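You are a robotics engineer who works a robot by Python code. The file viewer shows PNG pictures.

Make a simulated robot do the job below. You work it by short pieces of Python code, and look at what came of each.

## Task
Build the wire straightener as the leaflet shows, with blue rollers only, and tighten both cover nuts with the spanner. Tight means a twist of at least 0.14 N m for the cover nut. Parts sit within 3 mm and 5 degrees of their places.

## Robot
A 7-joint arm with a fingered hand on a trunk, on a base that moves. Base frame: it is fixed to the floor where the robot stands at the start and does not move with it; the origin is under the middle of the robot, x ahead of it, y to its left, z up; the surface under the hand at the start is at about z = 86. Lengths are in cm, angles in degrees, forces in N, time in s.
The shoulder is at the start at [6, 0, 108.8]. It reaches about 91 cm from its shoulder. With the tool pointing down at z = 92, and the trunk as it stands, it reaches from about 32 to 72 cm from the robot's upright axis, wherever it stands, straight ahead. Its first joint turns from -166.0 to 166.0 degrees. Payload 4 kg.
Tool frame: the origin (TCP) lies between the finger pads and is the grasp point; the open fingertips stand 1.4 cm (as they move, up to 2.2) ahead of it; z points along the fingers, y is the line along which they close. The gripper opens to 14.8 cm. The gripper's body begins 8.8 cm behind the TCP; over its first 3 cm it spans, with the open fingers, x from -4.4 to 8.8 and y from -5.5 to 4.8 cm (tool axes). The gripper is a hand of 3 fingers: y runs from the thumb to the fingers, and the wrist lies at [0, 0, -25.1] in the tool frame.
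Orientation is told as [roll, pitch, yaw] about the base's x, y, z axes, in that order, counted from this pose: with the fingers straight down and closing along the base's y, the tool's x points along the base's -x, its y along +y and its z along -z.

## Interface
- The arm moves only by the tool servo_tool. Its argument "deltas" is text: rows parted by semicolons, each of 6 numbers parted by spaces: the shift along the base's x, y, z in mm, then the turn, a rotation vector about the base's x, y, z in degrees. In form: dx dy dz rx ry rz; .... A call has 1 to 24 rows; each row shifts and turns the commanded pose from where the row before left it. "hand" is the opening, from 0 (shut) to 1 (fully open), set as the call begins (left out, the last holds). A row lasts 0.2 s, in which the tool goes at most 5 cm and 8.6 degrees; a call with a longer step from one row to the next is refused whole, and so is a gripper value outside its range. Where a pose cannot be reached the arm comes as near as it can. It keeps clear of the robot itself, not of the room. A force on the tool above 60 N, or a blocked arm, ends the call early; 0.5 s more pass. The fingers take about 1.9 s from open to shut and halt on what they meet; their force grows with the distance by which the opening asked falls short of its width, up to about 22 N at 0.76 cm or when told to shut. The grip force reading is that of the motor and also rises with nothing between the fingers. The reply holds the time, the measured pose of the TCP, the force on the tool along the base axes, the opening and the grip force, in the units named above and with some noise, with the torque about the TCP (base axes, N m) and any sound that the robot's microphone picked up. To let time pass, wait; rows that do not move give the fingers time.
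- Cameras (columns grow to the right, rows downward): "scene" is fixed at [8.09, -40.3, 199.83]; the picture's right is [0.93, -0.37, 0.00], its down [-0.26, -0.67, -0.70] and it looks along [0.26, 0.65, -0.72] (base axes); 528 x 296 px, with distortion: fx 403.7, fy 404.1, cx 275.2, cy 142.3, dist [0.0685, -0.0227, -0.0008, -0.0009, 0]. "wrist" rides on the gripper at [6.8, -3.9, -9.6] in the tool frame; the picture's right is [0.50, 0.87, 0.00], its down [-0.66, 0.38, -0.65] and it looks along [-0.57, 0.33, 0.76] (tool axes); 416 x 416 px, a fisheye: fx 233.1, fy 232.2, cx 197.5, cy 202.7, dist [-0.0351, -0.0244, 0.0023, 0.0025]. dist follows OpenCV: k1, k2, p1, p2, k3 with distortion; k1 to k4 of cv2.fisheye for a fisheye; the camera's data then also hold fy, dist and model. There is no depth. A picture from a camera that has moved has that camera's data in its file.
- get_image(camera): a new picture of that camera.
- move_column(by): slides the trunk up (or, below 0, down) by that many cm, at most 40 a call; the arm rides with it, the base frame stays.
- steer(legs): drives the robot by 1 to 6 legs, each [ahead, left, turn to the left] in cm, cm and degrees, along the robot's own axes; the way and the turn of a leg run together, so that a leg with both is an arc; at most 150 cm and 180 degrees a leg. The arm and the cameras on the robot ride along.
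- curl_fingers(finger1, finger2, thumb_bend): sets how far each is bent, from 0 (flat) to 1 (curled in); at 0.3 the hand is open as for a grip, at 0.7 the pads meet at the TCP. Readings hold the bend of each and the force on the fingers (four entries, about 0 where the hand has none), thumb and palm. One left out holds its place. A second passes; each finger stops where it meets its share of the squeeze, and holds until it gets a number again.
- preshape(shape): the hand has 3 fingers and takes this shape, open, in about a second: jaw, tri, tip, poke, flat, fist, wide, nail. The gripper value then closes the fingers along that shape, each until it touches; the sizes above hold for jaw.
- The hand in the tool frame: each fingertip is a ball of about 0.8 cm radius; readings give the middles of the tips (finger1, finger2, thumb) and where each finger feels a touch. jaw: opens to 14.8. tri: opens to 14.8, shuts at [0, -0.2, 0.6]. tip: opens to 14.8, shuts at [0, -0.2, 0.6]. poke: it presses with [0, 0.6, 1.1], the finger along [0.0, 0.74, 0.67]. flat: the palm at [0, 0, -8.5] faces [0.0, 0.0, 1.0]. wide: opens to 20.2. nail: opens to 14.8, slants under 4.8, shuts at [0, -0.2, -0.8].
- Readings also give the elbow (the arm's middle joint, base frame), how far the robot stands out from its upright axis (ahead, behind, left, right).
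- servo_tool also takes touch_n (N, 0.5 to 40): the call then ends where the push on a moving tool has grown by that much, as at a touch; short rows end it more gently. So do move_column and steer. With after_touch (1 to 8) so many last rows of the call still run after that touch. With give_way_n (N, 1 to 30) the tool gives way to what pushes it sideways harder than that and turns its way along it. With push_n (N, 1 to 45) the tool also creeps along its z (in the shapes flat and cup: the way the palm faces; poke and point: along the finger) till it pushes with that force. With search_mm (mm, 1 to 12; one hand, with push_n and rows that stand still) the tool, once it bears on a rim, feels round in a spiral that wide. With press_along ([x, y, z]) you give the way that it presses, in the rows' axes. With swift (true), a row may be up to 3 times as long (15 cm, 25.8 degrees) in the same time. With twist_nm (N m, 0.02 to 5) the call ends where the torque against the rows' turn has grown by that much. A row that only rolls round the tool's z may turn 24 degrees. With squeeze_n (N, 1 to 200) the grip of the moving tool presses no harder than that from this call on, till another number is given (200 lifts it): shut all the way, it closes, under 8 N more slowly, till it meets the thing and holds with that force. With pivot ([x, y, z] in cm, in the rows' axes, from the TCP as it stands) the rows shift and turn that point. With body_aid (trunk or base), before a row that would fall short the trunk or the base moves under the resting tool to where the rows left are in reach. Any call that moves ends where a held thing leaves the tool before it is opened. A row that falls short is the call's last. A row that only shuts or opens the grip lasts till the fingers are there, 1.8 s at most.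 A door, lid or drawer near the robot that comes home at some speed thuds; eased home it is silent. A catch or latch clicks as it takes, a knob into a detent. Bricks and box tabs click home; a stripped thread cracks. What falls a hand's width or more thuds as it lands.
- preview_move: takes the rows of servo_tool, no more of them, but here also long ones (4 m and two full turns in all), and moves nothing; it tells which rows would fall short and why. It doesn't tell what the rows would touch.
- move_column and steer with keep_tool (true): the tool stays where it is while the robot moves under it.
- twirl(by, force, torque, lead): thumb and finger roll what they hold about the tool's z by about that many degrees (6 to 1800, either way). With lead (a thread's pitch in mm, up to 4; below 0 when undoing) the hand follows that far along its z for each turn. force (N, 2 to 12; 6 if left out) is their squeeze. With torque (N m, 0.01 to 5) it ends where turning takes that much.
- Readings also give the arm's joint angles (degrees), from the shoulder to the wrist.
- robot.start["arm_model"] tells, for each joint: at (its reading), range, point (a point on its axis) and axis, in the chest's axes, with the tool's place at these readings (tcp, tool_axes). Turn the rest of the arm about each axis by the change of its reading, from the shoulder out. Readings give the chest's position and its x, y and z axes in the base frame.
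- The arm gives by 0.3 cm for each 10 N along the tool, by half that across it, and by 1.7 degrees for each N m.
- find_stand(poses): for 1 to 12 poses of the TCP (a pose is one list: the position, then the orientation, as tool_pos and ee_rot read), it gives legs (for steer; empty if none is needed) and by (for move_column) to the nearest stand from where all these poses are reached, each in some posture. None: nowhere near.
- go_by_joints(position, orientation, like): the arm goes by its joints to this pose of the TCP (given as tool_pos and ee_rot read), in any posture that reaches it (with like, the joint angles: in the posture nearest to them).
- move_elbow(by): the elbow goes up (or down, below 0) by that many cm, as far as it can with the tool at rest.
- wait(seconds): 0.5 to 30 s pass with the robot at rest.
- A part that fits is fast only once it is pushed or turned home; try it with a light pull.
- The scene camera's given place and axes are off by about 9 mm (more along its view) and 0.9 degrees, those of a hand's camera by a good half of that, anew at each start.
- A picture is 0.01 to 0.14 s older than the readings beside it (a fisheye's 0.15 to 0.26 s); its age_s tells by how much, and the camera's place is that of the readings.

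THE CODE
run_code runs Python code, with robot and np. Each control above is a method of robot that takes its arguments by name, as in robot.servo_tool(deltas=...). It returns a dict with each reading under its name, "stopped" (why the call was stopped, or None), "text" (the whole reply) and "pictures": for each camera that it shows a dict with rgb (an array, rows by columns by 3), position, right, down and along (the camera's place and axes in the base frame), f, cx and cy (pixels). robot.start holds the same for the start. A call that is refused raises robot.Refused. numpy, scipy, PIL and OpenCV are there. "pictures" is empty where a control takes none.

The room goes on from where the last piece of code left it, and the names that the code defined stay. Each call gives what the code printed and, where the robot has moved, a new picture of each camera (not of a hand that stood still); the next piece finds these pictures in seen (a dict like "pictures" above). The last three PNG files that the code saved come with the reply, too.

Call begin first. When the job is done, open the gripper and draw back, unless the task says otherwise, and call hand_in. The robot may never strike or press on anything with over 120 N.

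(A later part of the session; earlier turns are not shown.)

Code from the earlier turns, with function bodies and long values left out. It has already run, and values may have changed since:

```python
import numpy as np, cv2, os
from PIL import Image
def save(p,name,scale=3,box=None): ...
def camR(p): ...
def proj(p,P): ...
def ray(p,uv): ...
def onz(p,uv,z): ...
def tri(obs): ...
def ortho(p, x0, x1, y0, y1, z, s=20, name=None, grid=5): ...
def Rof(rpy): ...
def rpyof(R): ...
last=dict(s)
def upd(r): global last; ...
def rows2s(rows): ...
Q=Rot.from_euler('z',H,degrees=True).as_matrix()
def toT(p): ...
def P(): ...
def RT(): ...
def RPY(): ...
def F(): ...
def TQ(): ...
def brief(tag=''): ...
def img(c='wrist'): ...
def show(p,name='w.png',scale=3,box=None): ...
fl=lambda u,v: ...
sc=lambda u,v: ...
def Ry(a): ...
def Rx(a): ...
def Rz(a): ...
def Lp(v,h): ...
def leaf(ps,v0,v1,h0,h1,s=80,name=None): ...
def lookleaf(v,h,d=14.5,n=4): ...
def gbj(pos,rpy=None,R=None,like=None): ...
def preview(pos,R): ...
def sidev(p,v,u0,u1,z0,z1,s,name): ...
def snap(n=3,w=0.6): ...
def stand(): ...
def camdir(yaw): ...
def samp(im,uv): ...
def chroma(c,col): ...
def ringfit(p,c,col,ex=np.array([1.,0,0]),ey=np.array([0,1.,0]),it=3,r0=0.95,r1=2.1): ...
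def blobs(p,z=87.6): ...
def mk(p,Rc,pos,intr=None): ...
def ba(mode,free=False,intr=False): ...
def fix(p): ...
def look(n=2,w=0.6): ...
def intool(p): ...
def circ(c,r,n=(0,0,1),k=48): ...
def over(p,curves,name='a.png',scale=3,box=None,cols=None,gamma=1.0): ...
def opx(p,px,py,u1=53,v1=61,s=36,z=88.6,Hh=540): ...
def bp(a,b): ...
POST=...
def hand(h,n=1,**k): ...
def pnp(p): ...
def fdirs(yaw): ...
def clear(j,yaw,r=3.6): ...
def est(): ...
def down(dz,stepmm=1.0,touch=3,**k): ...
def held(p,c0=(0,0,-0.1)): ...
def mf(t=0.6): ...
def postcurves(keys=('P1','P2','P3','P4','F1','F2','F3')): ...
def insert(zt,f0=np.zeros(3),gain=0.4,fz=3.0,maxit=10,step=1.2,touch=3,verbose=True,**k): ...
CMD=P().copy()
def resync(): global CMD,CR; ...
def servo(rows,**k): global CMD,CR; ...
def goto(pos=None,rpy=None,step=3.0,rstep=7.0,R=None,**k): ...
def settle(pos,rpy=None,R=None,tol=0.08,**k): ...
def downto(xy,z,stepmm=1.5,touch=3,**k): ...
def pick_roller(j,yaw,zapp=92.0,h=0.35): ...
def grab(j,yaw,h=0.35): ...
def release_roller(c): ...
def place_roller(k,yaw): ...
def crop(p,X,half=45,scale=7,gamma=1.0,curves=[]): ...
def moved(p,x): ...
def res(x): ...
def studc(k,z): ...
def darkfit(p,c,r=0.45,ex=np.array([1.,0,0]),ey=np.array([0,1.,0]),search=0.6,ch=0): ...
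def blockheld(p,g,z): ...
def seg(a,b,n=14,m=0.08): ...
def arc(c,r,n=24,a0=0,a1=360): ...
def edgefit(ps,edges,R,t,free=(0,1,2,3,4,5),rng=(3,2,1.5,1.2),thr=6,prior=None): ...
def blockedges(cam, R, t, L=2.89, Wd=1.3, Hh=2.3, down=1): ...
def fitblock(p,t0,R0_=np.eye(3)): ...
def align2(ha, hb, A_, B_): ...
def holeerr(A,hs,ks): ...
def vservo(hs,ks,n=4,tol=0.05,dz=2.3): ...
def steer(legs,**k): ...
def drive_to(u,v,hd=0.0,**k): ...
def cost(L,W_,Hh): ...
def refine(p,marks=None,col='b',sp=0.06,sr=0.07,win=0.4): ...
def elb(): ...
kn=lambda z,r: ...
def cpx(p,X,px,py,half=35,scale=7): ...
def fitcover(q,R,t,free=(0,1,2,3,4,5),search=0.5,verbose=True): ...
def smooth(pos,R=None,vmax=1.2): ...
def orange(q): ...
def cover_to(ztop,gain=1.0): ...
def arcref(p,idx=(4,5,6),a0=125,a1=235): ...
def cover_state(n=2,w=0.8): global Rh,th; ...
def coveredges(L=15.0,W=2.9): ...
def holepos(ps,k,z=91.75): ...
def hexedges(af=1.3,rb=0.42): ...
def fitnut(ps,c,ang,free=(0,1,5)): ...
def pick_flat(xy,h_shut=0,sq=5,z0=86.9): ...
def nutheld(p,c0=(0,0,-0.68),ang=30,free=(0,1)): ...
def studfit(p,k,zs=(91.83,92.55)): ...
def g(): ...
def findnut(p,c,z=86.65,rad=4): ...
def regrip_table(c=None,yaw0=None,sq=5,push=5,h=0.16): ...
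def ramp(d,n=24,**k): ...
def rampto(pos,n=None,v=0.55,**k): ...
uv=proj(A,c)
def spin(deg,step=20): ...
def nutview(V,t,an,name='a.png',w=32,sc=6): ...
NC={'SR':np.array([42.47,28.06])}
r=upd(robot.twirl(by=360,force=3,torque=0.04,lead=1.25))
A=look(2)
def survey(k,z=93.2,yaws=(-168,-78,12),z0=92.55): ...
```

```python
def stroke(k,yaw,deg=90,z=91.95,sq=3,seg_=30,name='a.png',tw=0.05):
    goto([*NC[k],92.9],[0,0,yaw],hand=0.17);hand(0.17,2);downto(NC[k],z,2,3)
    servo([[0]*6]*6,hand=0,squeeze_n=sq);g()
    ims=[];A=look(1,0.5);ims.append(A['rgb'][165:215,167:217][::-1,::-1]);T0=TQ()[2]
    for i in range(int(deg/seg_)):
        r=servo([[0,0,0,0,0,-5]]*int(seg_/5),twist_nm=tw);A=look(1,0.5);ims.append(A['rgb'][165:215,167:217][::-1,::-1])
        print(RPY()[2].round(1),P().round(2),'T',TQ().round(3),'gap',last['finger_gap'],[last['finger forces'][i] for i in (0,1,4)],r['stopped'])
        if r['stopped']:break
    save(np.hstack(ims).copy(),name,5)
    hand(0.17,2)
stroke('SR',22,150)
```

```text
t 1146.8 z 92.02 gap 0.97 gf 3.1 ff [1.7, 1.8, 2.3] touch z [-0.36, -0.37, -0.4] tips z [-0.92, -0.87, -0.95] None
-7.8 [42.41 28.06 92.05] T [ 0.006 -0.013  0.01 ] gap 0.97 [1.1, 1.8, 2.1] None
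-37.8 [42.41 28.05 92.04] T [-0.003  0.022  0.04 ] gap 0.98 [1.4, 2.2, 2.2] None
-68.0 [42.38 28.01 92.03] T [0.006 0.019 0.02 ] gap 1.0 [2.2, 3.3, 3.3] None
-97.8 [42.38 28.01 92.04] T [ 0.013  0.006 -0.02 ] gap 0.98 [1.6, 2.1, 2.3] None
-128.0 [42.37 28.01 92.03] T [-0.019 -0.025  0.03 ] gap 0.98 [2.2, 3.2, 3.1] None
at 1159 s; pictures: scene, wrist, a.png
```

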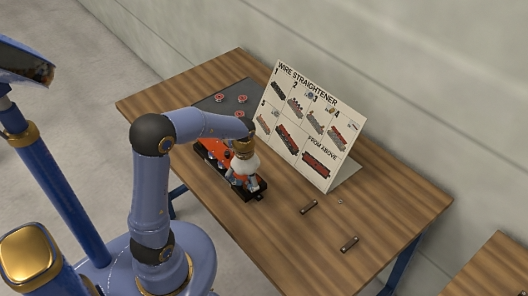

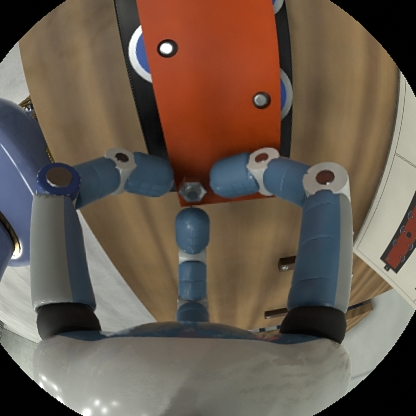

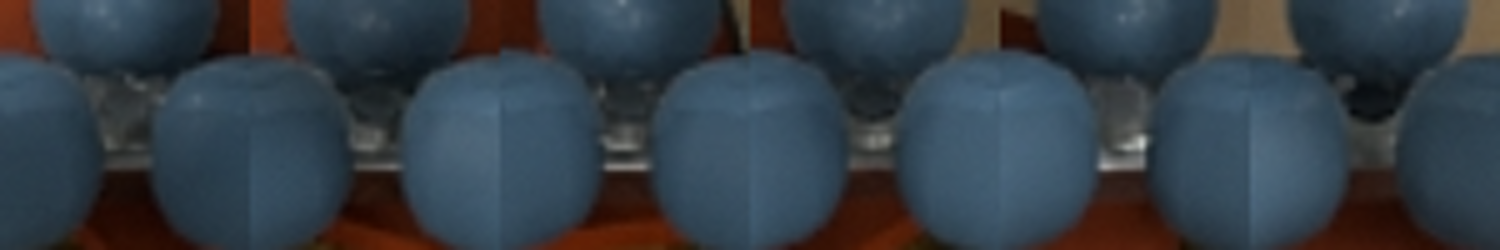

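```python
V,b=survey('SR',yaws=(-128,-38,22));a0=b[1]%60
y=a0-30
stroke('SR',y,40,seg_=10,name='b.png',z=91.9)
goto([*NC['SR'],93.2],step=0.5);hand(0.4,1);A=look(2)
fs=[fitnut([A],b[0],a,free=(0,1,5)) for a in range(0,60,10)];f=min(fs,key=lambda f:f[2]/f[3]);print('before',a0,'after',f[1]%60,f[2],f[3]);nutview([A],f[0],f[1],'c.png',26,9)
```

```text
[42.46 28.03 92.44] 13.1 0.32 112
[42.46 28.03 92.44] 23.4 0.23 128
[42.47 28.03 92.44] 24.1 0.25 132
[42.47 28.03 92.44] 24.4 0.25 133
[42.47 28.03 92.44] 24.3 0.21 128
[42.45 28.02 92.46] 41.2 0.32 105
  t 1172.0 z 92.04 gap 0.96 gf 3.2 ff [2.6, 2.0, 2.7] touch z [-0.44, -0.37, -0.37] tips z [-0.78, -0.91, -0.81] None
-15.5 [42.44 28.17 92.04] T [-0.019  0.006  0.03 ] gap 0.88 [2.6, 3.2, 2.6] None
-25.5 [42.45 28.17 92.04] T [ 0.01  -0.035  0.01 ] gap 0.88 [3.4, 3.5, 2.6] None
-35.2 [42.45 28.16 92.05] T [-0.003 -0.009  0.03 ] gap 0.88 [3.2, 3.5, 4.7] None
-45.6 [42.39 28.17 92.05] T [-0.012 -0.038  0.03 ] gap 0.9 [3.0, 4.3, 4.5] None
before 24.33471576459966 after 1.358021342086031 0.2732390020822445 60
at 1182 s; pictures: scene, wrist, a.png, b.png, c.png
```

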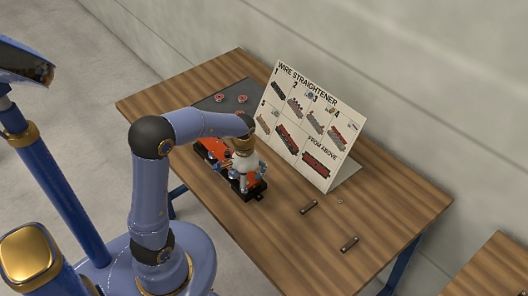

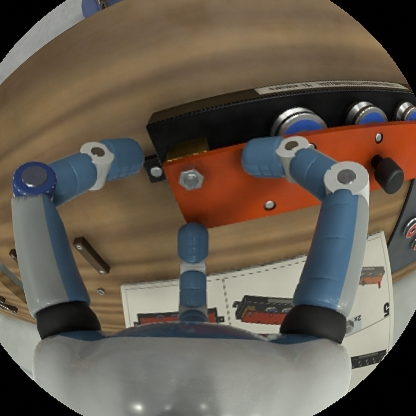

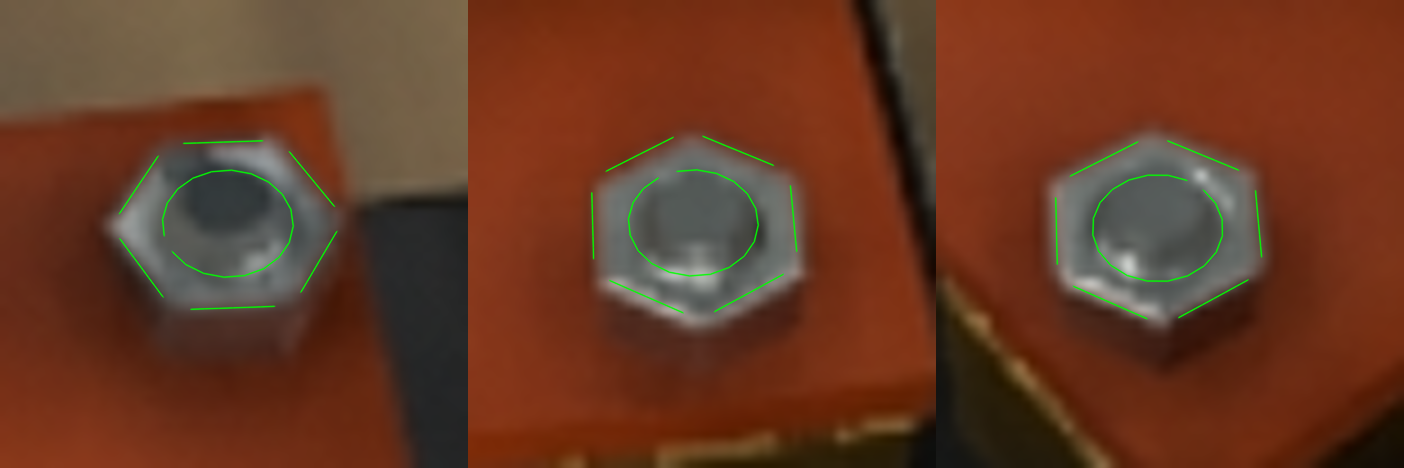

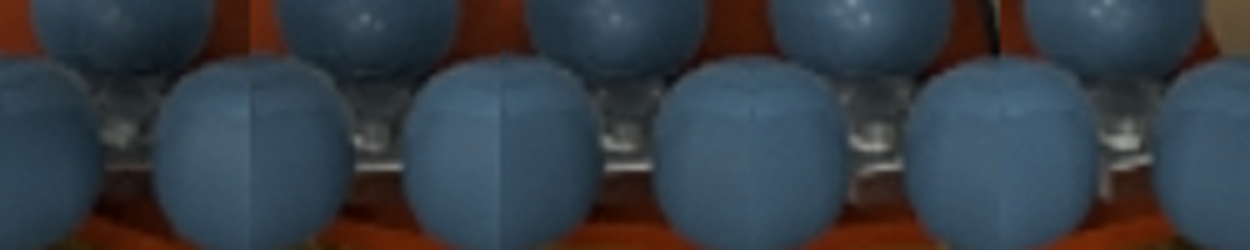

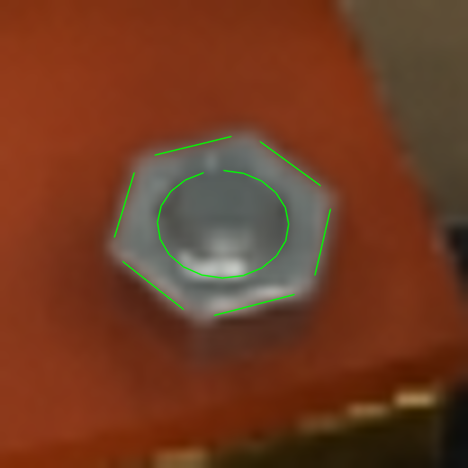

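```python
NA={'SR':1.4}
goto([*NC['SR'],97],step=2,hand=0.3)
goto([56,10,96],[0,0,-25],step=3);goto([62.5,4.0,93],step=2);brief();print(elb(),last['joint angles'])
A=look(2);t,a,e,sc_=findnut(A,[63.9,5.2]);print(t.round(2),a,e,sc_)
ortho(A,52,76,-6,18,86.65,30,'a.png',2);
```

```text
t 1186.4 P [62.34  4.13 93.04] rpy [  0.1  -0.  -24.7] F [0.2 0.  0.3] T [0.   0.01 0.03] gap 4.37 gf 0.1 stop None
[ 32.   13.8 124.6] [16.8, 44.2, -1.0, 63.4, 0.8, 72.4, -83.5]
[63.99  5.43 86.65] 8.426646332994922 0.14177394070102545 94.98434514272151
at 1187 s; pictures: scene, wrist, a.png
```

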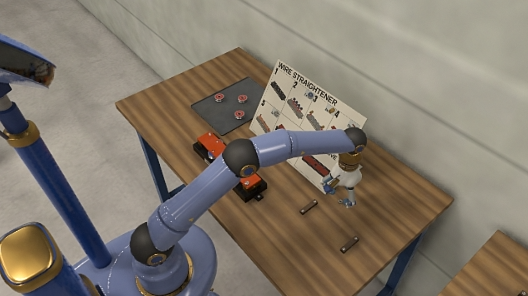

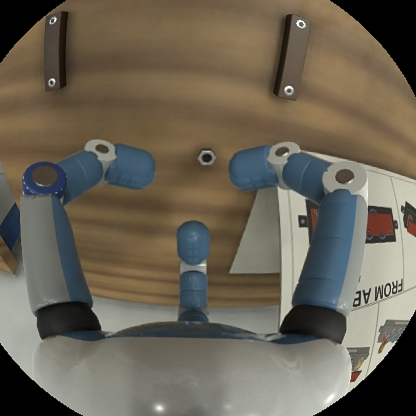

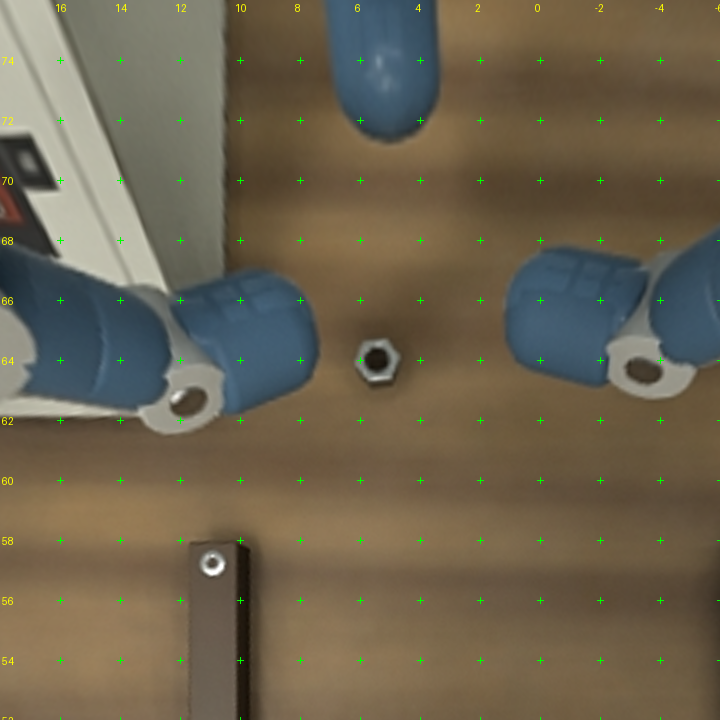

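```python
goto([t[0],t[1],91.5],[0,0,-21.6],step=1.5,hand=0.28,touch_n=4)
regrip_table(c=t,yaw0=-21.6,sq=2.5,push=4)
ramp([0,0,1.2],8);g()
A=look(2);tn_,e,n,cv=nutheld(A);print(tn_.round(2),e,n);over(intool(A),cv,'a.png',8,(150,150,240,240));g()
```

```text
nut [64.05  5.36 86.65] 9.9 0.15 97
  t 1197.9 z 85.96 gap 1.23 gf 2.7 ff [2.9, 2.7, 2.0] touch z [-0.49, -0.52, -0.49] tips z [-0.87, -0.87, -0.92] None
  t 1199.7 z 87.03 gap 1.22 gf 2.9 ff [1.2, 1.2, 1.1] touch z [-0.75, -0.74, -0.69] tips z [-0.87, -0.93, -0.92] None
[-0.   -0.01 -0.68] 0.04476591470927177 35
  t 1200.3 z 87.01 gap 1.22 gf 2.8 ff [1.2, 1.2, 1.1] touch z [-0.71, -0.67, -0.65] tips z [-0.87, -0.93, -0.92] None
at 1200 s; pictures: scene, wrist, a.png
```

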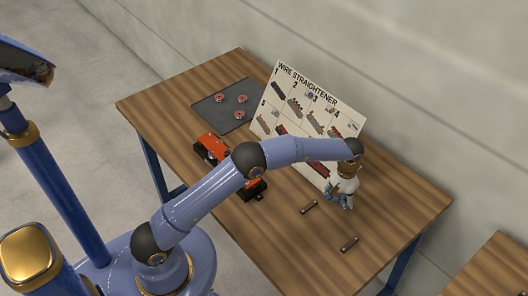

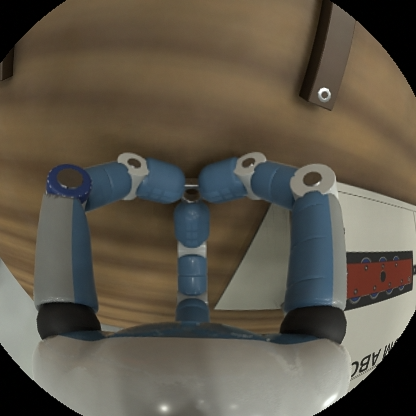

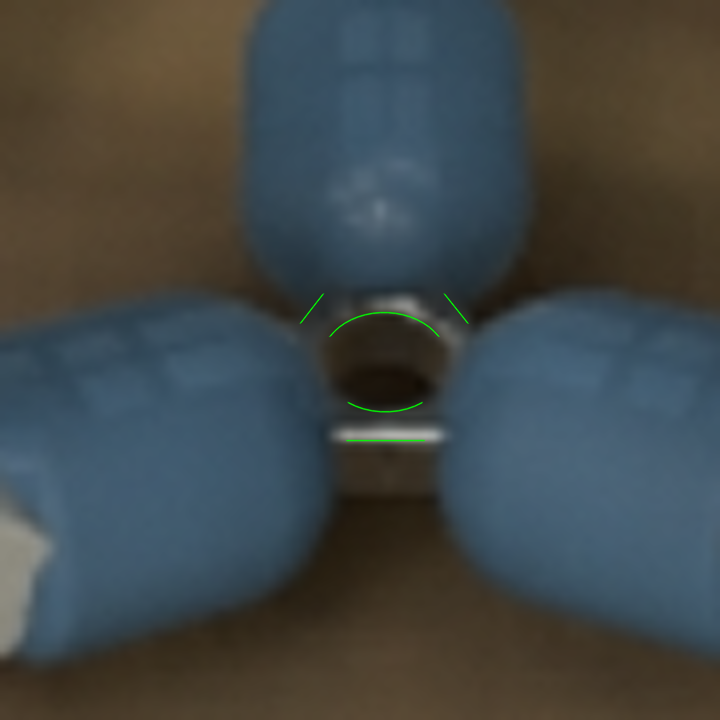

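```python
def held():
    g();return last['finger_gap']>1.0
rampto([62.5,4.5,88.6]);held()
rampto([57,8,89.2]);held()
rampto([56.5,22,89.2],v=0.7);held();print(elb())
if held():
    rampto([56.5,46,89.2],v=0.8);held();print(elb(),last['joint angles'])
A=look(2);tn_,e,n,cv=nutheld(A);print(tn_.round(2),e,n);over(intool(A),cv,'a.png',8,(150,150,240,240));g()
```

```text
t 1202.1 z 88.4 gap 1.22 gf 2.9 ff [1.3, 1.0, 1.2] touch z [-0.7, -0.71, -0.72] tips z [-0.87, -0.93, -0.92] None
  t 1206.2 z 89.15 gap 1.2 gf 2.9 ff [1.0, 1.2, 1.2] touch z [-0.67, -0.75, -0.7] tips z [-0.87, -0.93, -0.92] None
  t 1213.0 z 89.06 gap 1.19 gf 2.6 ff [1.2, 1.0, 1.0] touch z [-0.72, -0.7, -0.72] tips z [-0.87, -0.82, -0.92] None
[ 27.8  21.5 129.3]
  t 1213.0 z 89.06 gap 1.19 gf 2.6 ff [1.2, 1.0, 1.0] touch z [-0.72, -0.7, -0.72] tips z [-0.87, -0.82, -0.92] None
  t 1223.1 z 89.1 gap 1.19 gf 2.2 ff [1.1, 1.3, 1.2] touch z [-0.71, -0.77, -0.76] tips z [-0.87, -0.84, -0.92] None
[ 29.4  32.  126. ] [-25.2, 40.6, 2.3, 77.2, -1.6, 62.2, -42.6]
[ 0.05 -0.05 -0.68] 0.12225182843972937 35
  t 1223.7 z 89.11 gap 1.19 gf 2.3 ff [1.1, 1.3, 1.1] touch z [-0.69, -0.69, -0.69] tips z [-0.87, -0.84, -0.92] None
at 1224 s; pictures: scene, wrist, a.png
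```

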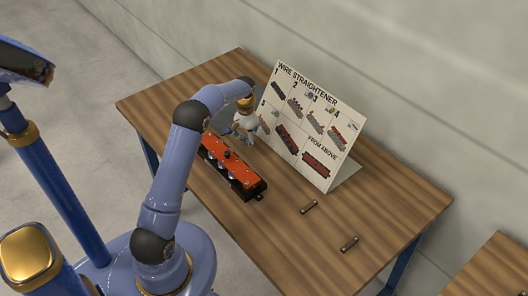

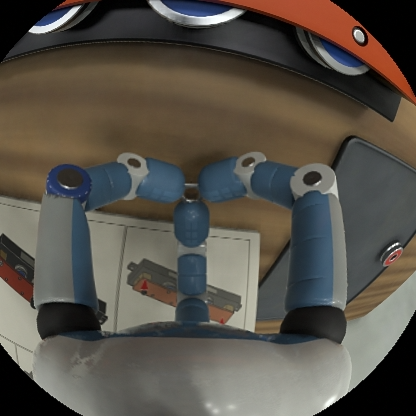

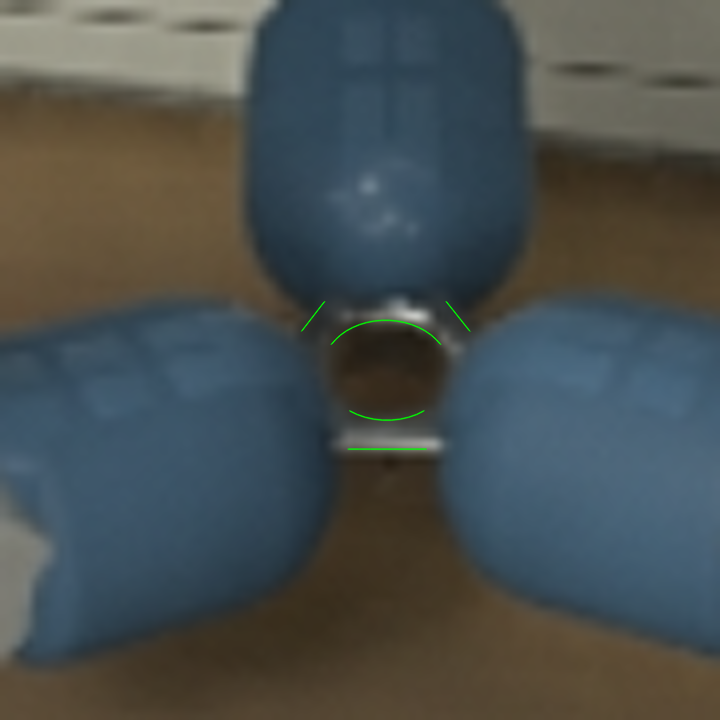

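```python
k='SL'
smooth([56,48,90],Rof([0,0,35]));smooth([55,50,93.7],Rof([0,0,90]));held()
rampto([*POST[k],93.7]);held();brief();print(last['joint angles'])
A=look(2);tn_,e,n,cv=nutheld(A);print('nut in tool',tn_.round(2),e,n)
d,e2,m,cs=studfit(A,k);print('stud',d.round(2),e2,m)
nw=A['P']+A['R']@tn_;print('nut world',nw.round(2),'stud',(POST[k]+d).round(2))
over(A,cs+[x@A['R'].T+A['P'] for x in cv],'a.png',8,(150,130,240,220));
```

```text
t 1234.3 z 93.63 gap 0.15 gf 0.1 ff [0.0, 0.0, 0.0] touch z [] tips z [-0.78, -0.77, -0.8] stopped in row 24: the held thing left the tool; the commanded pose is now the measured one
  t 1240.9 z 93.69 gap 0.01 gf 2.8 ff [0.0, 0.1, 0.0] touch z [] tips z [-0.77, -0.71, -0.84] None
 t 1240.9 P [46.22 55.11 93.69] rpy [ 0.1 -0.2 89.9] F [-0.6 -0.6  0.2] T [ 0.    0.01 -0.01] gap 0.01 gf 2.8 stop None
[-20.5, 34.7, 30.3, 84.3, -18.0, 66.0, -126.9]
nut in tool [ 0.01  0.07 -0.68] 0.1130358166291025 5
stud [ 0.05 -0.07] 0.09052886404698553 16
nut world [46.26 55.14 94.31] stud [46.28 55.01]
at 1241 s; pictures: scene, wrist, a.png
```

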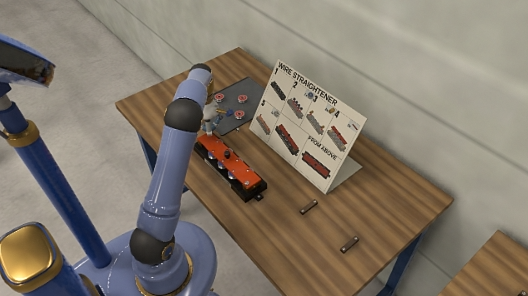

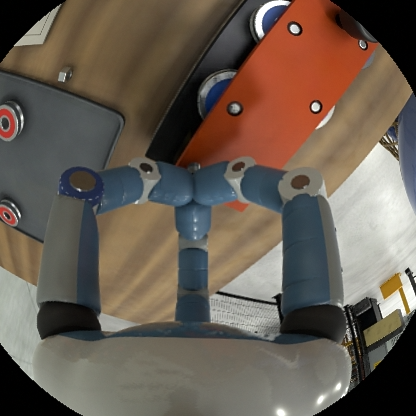

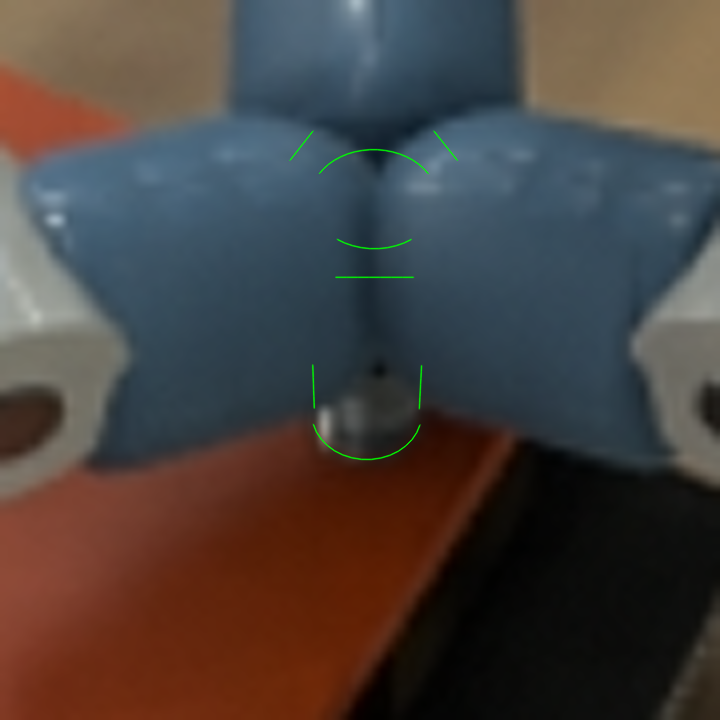

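```python
c=onz(A,[64,74],86.6) if True else None
print(c)
goto([50,54,96],step=2,hand=0.4)
goto([c[0],c[1],93],[0,0,20],step=2)
A=look(2);ortho(A,c[0]-6,c[0]+6,c[1]-6,c[1]+6,86.65,60,'a.png',1)
uv=proj(A,c);show(A,'b.png',10,(int(uv[0]-30),int(uv[1]-30),int(uv[0]+30),int(uv[1]+30)))
```

```text
[[58.57936105 54.71098383 86.6       ]]
Traceback (most recent call last):
  File "code110", line 5, in <module>
    goto([c[0],c[1],93],[0,0,20],step=2)
               ~^^^
IndexError: index 1 is out of bounds for axis 0 with size 1
at 1242 s; pictures: scene, wrist
```

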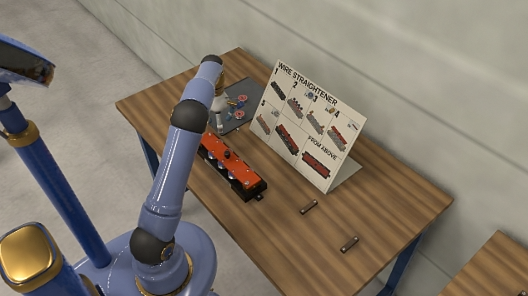

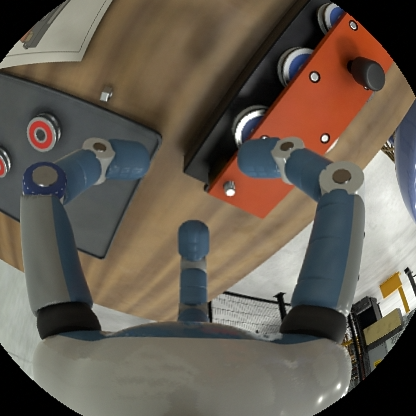

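```python
c=c[0]
V=[];ims=[]
for y in (60,0,-60):
    goto([c[0]-1.5,c[1],92.5],[0,0,y],step=2)
    A=look(2);V.append(A);uv=proj(A,c);ims.append(over(A,[],None,9,(int(uv[0]-26),int(uv[1]-26),int(uv[0]-26)+52,int(uv[1]-26)+52)))
Image.fromarray(np.hstack(ims)).save('b.png')
Image.fromarray(np.hstack([ortho(A,c[0]-4,c[0]+4,c[1]-4,c[1]+4,87.3,60,None,1) for A in V])).save('a.png')
```

```text
at 1250 s; pictures: scene, wrist, b.png, a.png
```

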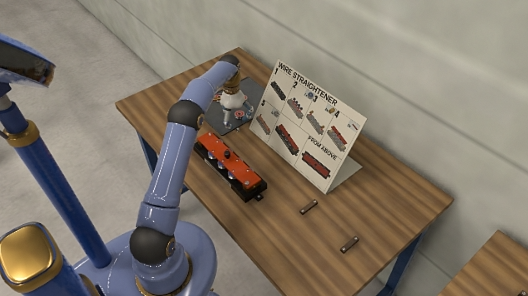

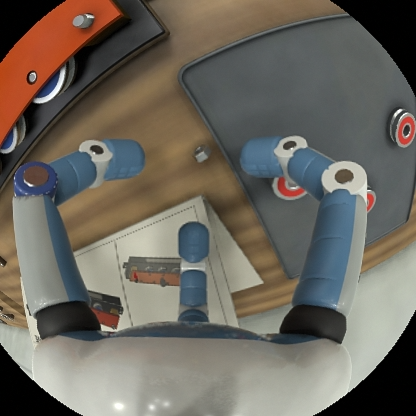

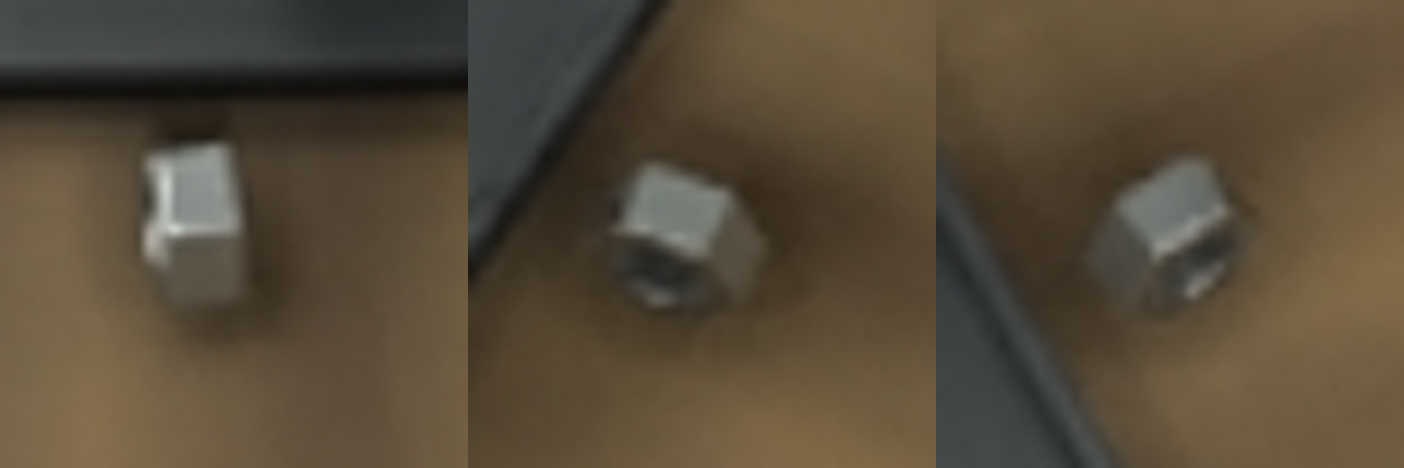

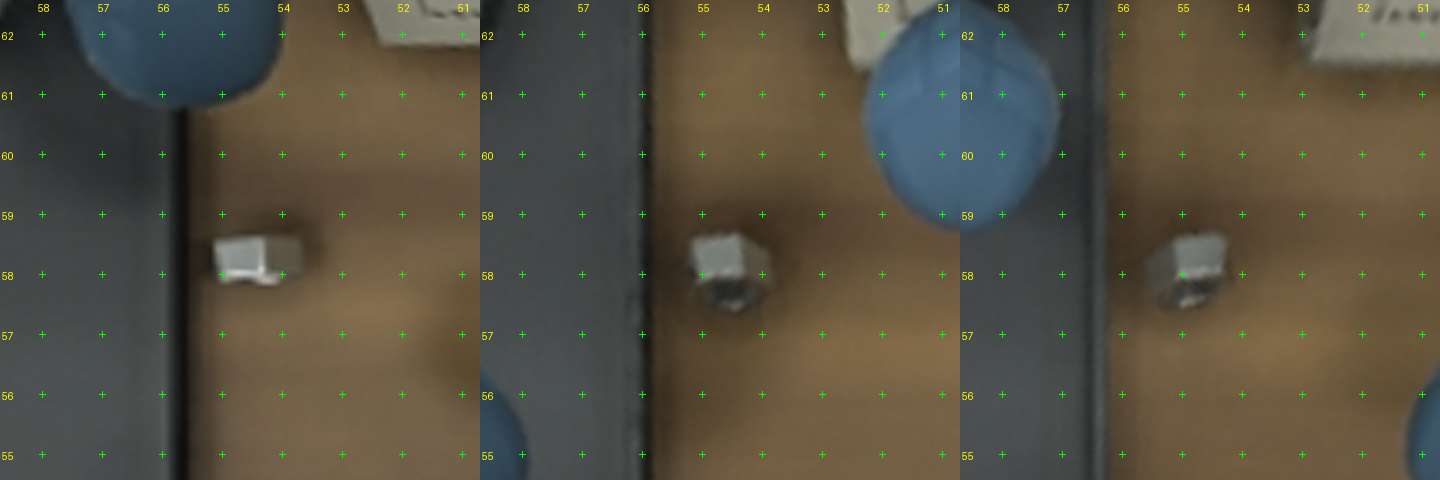

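```python
goto([57.2,54.65,90],[0,0,-27],hand=0.2,step=1.5);hand(0.2,2)
tips=np.array(last['fingertips']);print((tips@RT().T+P()).round(2))
f2=(RT()@tips[1])[:2]
xy=np.array([58.3+0.33+0.8+0.45,54.75])-f2;print(xy)
goto([xy[0],xy[1],88.5],step=1)
r=downto(xy,86.75,2,2);brief()
A=look(1);ims=[A['rgb'][140:240,142:242][::-1,::-1]]
if not r['stopped']:
    for i in range(3):
        r=servo([[-1.2,-0.15,0,0,0,0]]*4,touch_n=3);brief();A=look(1);ims.append(A['rgb'][140:240,142:242][::-1,::-1])
        if r['stopped']:break
save(np.hstack(ims).copy(),'a.png',4)
```

```text
[[56.09 56.47 90.74]
 [59.67 54.7  90.74]
 [56.34 52.5  90.75]]
[57.53984168 54.64623385]
 t 1255.3 P [57.57 54.68 86.83] rpy [ -0.1   0.  -26.9] F [0.9 0.4 0.1] T [ 0.02 -0.04 -0.02] gap 2.99 gf 0.1 stop None
 t 1257.0 P [57.14 54.69 86.86] rpy [ -0.1   0.  -26.9] F [ 0.  -0.3 -1. ] T [ 0.01 -0.   -0.01] gap 2.99 gf 0.0 stop None
 t 1258.8 P [56.59 54.63 86.67] rpy [  0.    0.  -26.9] F [-0.   0.3  0.7] T [ 0.03 -0.03  0.01] gap 2.99 gf 0.1 stop None
 t 1261.1 P [56.13 54.54 86.67] rpy [  0.    0.  -26.9] F [ 0.3 -0.6  2. ] T [ 0.02 -0.02  0.02] gap 2.96 gf 0.0 stop None
at 1262 s; pictures: scene, wrist, a.png
```

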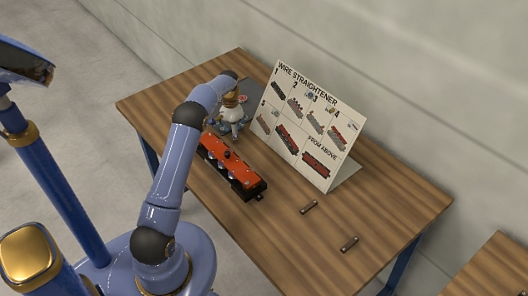

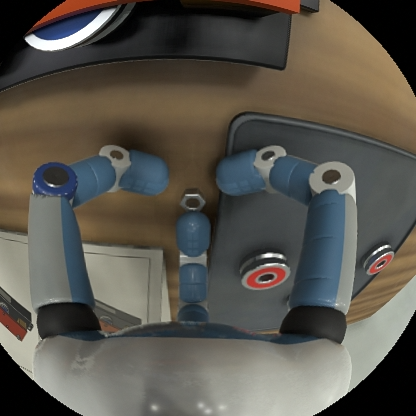

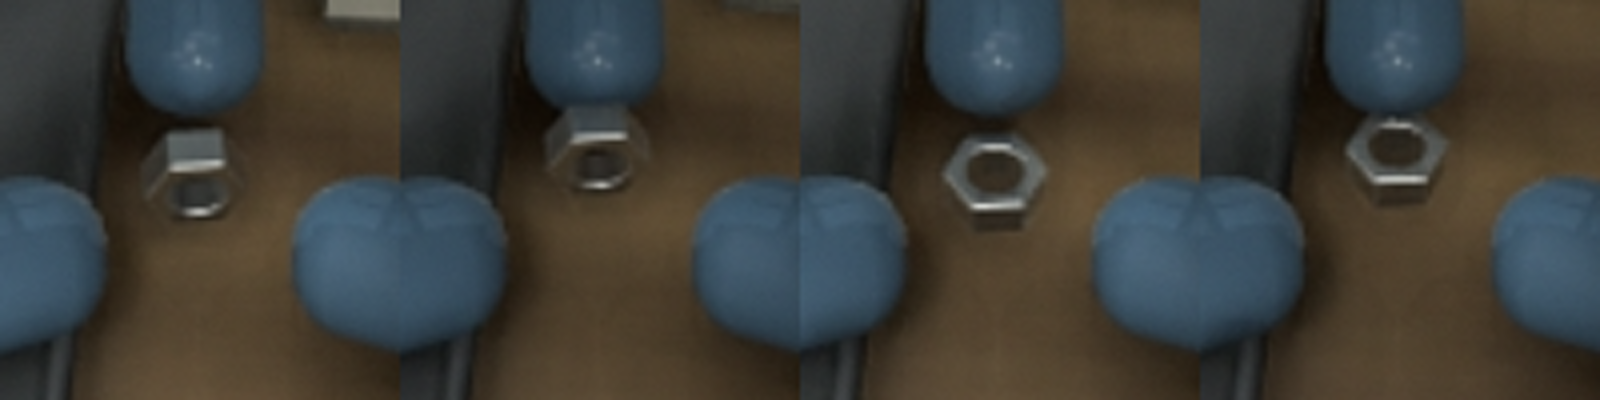

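```python
goto([CMD[0],CMD[1],89],step=1,hand=0.25)
A=look(2);t,a,e,sc_=findnut(A,[57.2,54.6],rad=2);print(t.round(2),a,e,sc_)
goto([t[0],t[1]-0.1,88],step=1,hand=0.0,squeeze_n=2.5);hand(0,3)
r=downto([t[0],t[1]-0.1],86.3,1.2,2);brief()
r=servo([[0]*6]*2,push_n=2.5);brief()
r=servo([[-0.7,-2.5,0,0,0,0]]*16,push_n=2.5);brief()
goto([CMD[0],CMD[1],90],step=0.8);hand(0.35,2)
A=look(2);t,a,e,sc_=findnut(A,P(),rad=4);print(t.round(2),a,e,sc_)
ortho(A,50,62,46,58,86.65,50,'a.png',1);
```

```text
[57.38 54.67 86.65] 8.510446799580896 0.142029748779608 79.2486083911934
STOP stopped in row 14: the force on the tool changed by as much as was asked; the commanded po
 t 1268.5 P [57.34 54.66 86.75] rpy [ -0.1   0.  -26.9] F [ 0.7 -0.   2.1] T [-0.03 -0.    0.03] gap 0.0 gf 3.1 stop stopped in row 14: the force on the tool changed by as much as was asked; the commanded pose now lies on the row's line, as far along as the tool got
 t 1269.2 P [57.36 54.52 86.69] rpy [  0.    0.  -26.9] F [-0.3 -0.6  2.9] T [0.01 0.02 0.03] gap 0.0 gf 2.8 stop None
 t 1272.9 P [56.29 50.6  86.75] rpy [  0.    0.  -26.9] F [0.3 0.7 1.9] T [ 0.    0.   -0.01] gap 0.0 gf 2.5 stop None
[56.53 51.57 86.65] 12.016948394528002 0.13395198789461332 92.66250074179575
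at 1276 s; pictures: scene, wrist, a.png
```

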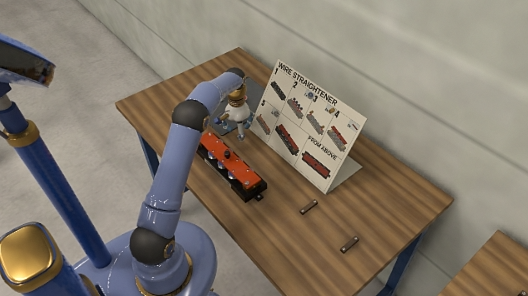

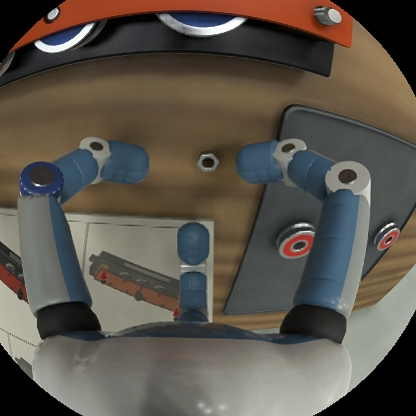

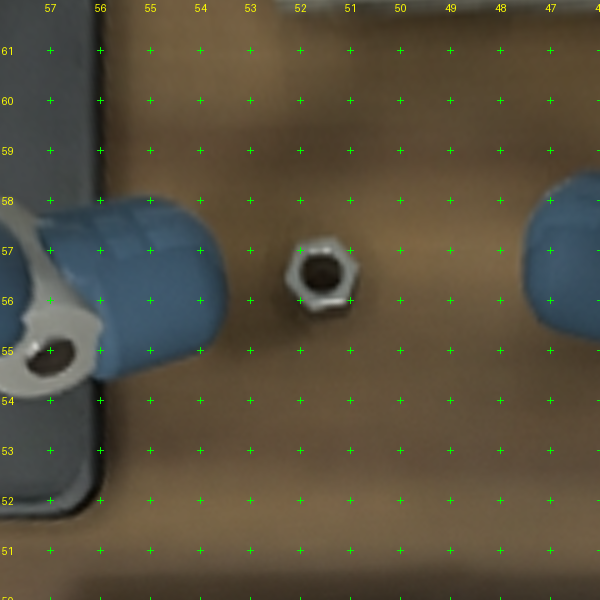

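```python
goto([t[0],t[1],91],[0,0,42],step=1.5);goto(None,[0,0,102]);brief();print(last['joint angles'],elb())
regrip_table(c=t,yaw0=102,sq=2.2,push=4);print(last['joint angles'])
ramp([0,0,1.2],6);g()
A=look(1,0.5);tn_,e,n,cv=nutheld(A);print(tn_.round(2),e,n);over(intool(A),cv,'a.png',8,(150,150,240,240));g()
```

```text
t 1280.8 P [56.29 51.54 90.93] rpy [  0.2  -0.1 102. ] F [-0.2  0.7  0.8] T [ 0.03  0.01 -0.01] gap 5.03 gf 0.0 stop None
[-13.6, 48.1, 33.7, 67.4, -25.7, 71.6, -146.4] [ 33.   29.6 123.2]
nut [56.49 51.62 86.65] 11.1 0.13 183
  t 1290.7 z 85.84 gap 1.29 gf 2.0 ff [3.8, 3.3, 2.2] touch z [-0.32, -0.38, -0.42] tips z [-0.8, -0.91, -0.86] None
[-13.9, 51.6, 32.2, 70.2, -27.2, 65.6, -144.3]
  t 1292.3 z 86.85 gap 1.19 gf 2.4 ff [0.9, 1.0, 1.0] touch z [-0.68, -0.66, -0.73] tips z [-0.83, -0.79, -0.86] None
[ 0.01 -0.06 -0.68] 0.2532103339481752 52
  t 1292.8 z 86.84 gap 1.18 gf 2.5 ff [0.9, 1.0, 1.0] touch z [-0.68, -0.74, -0.81] tips z [-0.83, -0.79, -0.86] None
at 1293 s; pictures: scene, wrist, a.png
```

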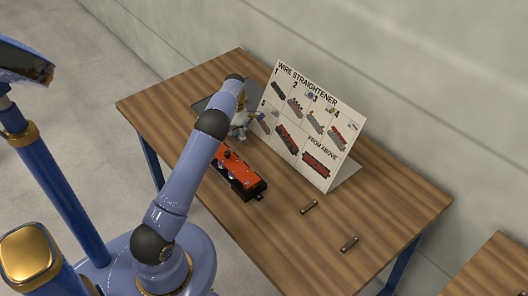

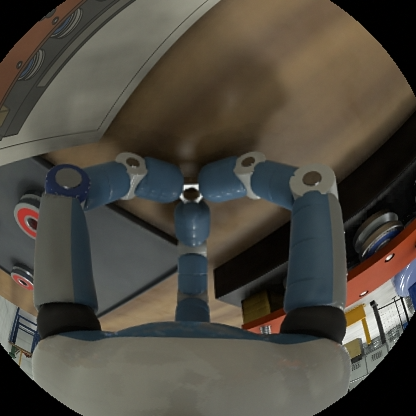

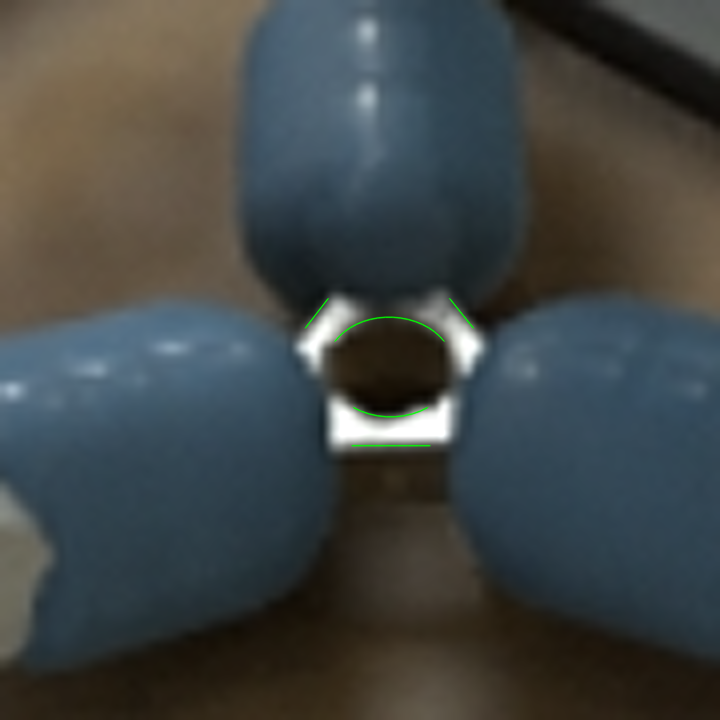

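```python
k='SL';off=(RT()@np.array([0,-0.06,0]))[:2]
r=ramp(np.array([55.5,52,93.4])-CMD,16);ok=held()
if ok:
    r=ramp(np.r_[POST[k]+[0.02,-0.03]-off,93.3]-CMD,20);ok=held()
if ok:
    A=look(1,0.5);tn_,e,n,cv=nutheld(A);print('nut in tool',tn_.round(2),e,n)
    d,e2,m,cs=studfit(A,k);print('stud',d.round(2),e2,m)
    nw=A['P']+A['R']@tn_;print('P',A['P'].round(2),'nut world',nw.round(2),'stud',(POST[k]+d).round(2))
    over(A,cs+[x@A['R'].T+A['P'] for x in cv],'a.png',8,(150,140,240,230));g()
```

```text
t 1296.4 z 93.3 gap 1.2 gf 2.3 ff [1.0, 1.1, 0.9] touch z [-0.68, -0.71, -0.66] tips z [-0.88, -0.79, -0.86] None
  t 1300.4 z 93.19 gap 1.24 gf 2.5 ff [0.9, 1.2, 1.0] touch z [-0.66, -0.69, -0.69] tips z [-0.88, -0.82, -0.86] None
nut in tool [ 0.02 -0.08 -0.68] 0.17107245992955872 47
stud [ 0.07 -0.06] 0.19124971868859397 14
P [46.36 55.02 93.17] nut world [46.44 55.01 93.85] stud [46.3  55.02]
  t 1300.9 z 93.18 gap 1.24 gf 2.1 ff [1.0, 1.1, 1.1] touch z [-0.67, -0.74, -0.75] tips z [-0.88, -0.82, -0.86] None
at 1301 s; pictures: scene, wrist, a.png
```

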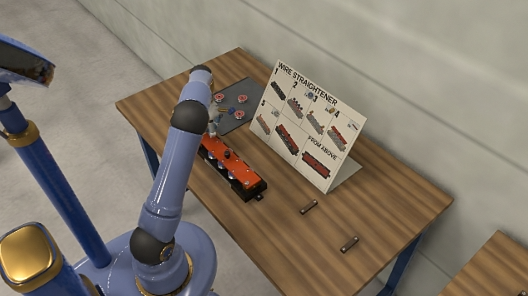

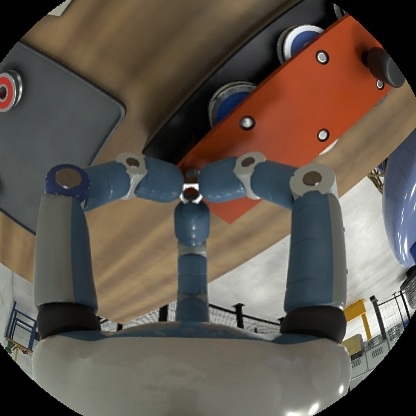

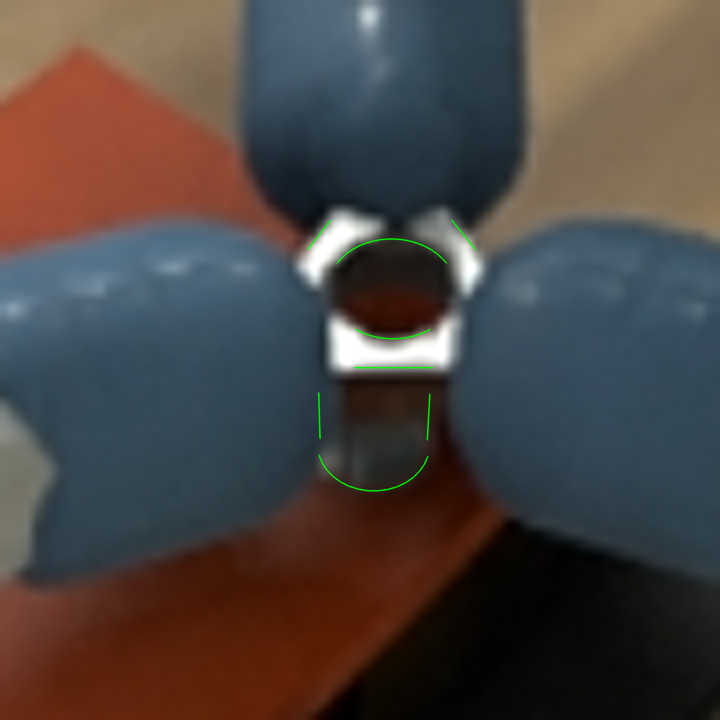

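```python
ramp([-0.17,0.02,-0.45],4);g()
A=look(1,0.5);tn_,e,n,cv=nutheld(A);print('nut in tool',tn_.round(2),e,n)
d,e2,m,cs=studfit(A,k);print('stud',d.round(2),e2,m)
nw=A['P']+A['R']@tn_;print('P',A['P'].round(2),'nut world',nw.round(2),'stud',(POST[k]+d).round(2),CMD.round(2))
over(A,cs+[x@A['R'].T+A['P'] for x in cv],'a.png',8,(150,140,240,230));g()
```

```text
t 1302.0 z 92.73 gap 1.24 gf 2.2 ff [1.0, 1.2, 1.0] touch z [-0.68, -0.68, -0.68] tips z [-0.88, -0.82, -0.86] None
nut in tool [ 0.02 -0.08 -0.68] 0.1282927574146644 48
stud [-0.02 -0.03] 0.12667025018889144 12
P [46.08 54.99 92.79] nut world [46.16 54.99 93.47] stud [46.21 55.05] [46.05 55.06 92.82]
  t 1302.5 z 92.75 gap 1.24 gf 2.1 ff [1.0, 1.2, 0.9] touch z [-0.74, -0.75, -0.73] tips z [-0.88, -0.82, -0.86] None
at 1303 s; pictures: scene, wrist, a.png
```

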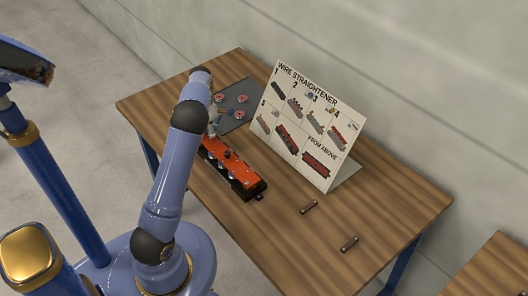

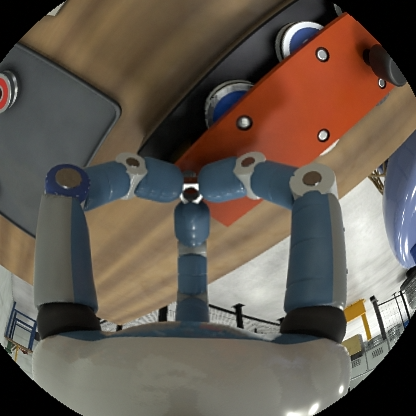

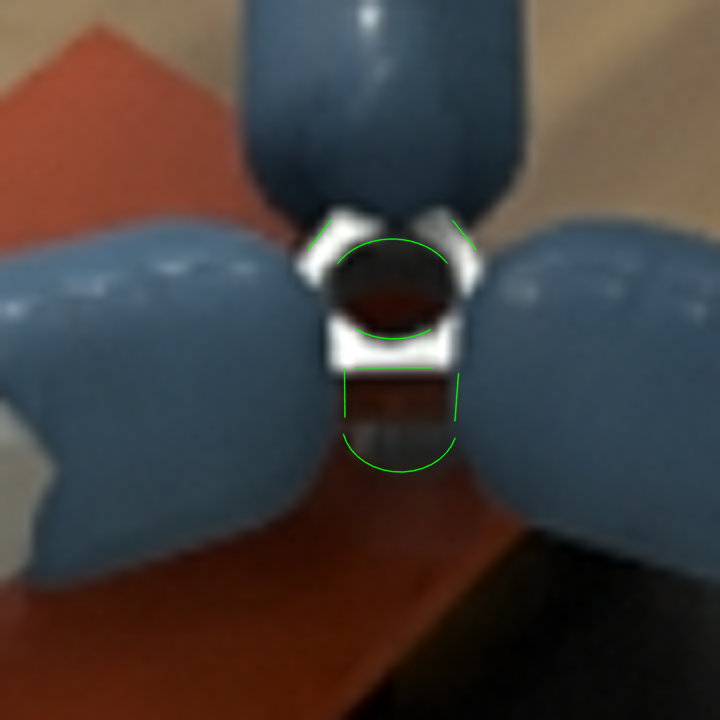

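```python
def rep(tag=''):
    A=look(1,0.5);tn_,e,n,cv=nutheld(A);nw=A['P']+A['R']@tn_
    print(tag,'P',A['P'].round(2),'yaw',RPY()[2].round(1),'nut',tn_.round(2),'world',nw.round(2),'F',(Q.T@np.array(last['mean force'])).round(1),'Tz',TQ()[2].round(2),'gap',last['finger_gap'],[last['finger forces'][i] for i in (0,1,4)],'j7',last['joint angles'][6])
    return A['rgb'][155:225,162:222][::-1,::-1]
ims=[]
r=ramp([0.07,0.03,-0.2],3,touch_n=2);ims.append(rep())
r=ramp([0,0,-0.2],3,touch_n=2);ims.append(rep())
save(np.hstack(ims).copy(),'a.png',8)
```

```text
P [46.09 55.03 92.54] yaw 101.1 nut [-0.   -0.09 -0.68] world [46.18 55.06 93.22] F [ 0.3 -0.1  0.1] Tz 0.0 gap 1.23 [0.8, 0.9, 1.0] j7 -134.3
 P [46.15 55.16 92.45] yaw 101.1 nut [ 0.04 -0.08 -0.68] world [46.24 55.13 93.13] F [ 0.5 -0.4  0.9] Tz -0.01 gap 1.17 [1.3, 0.9, 1.1] j7 -134.2
at 1305 s; pictures: scene, wrist, a.png
```

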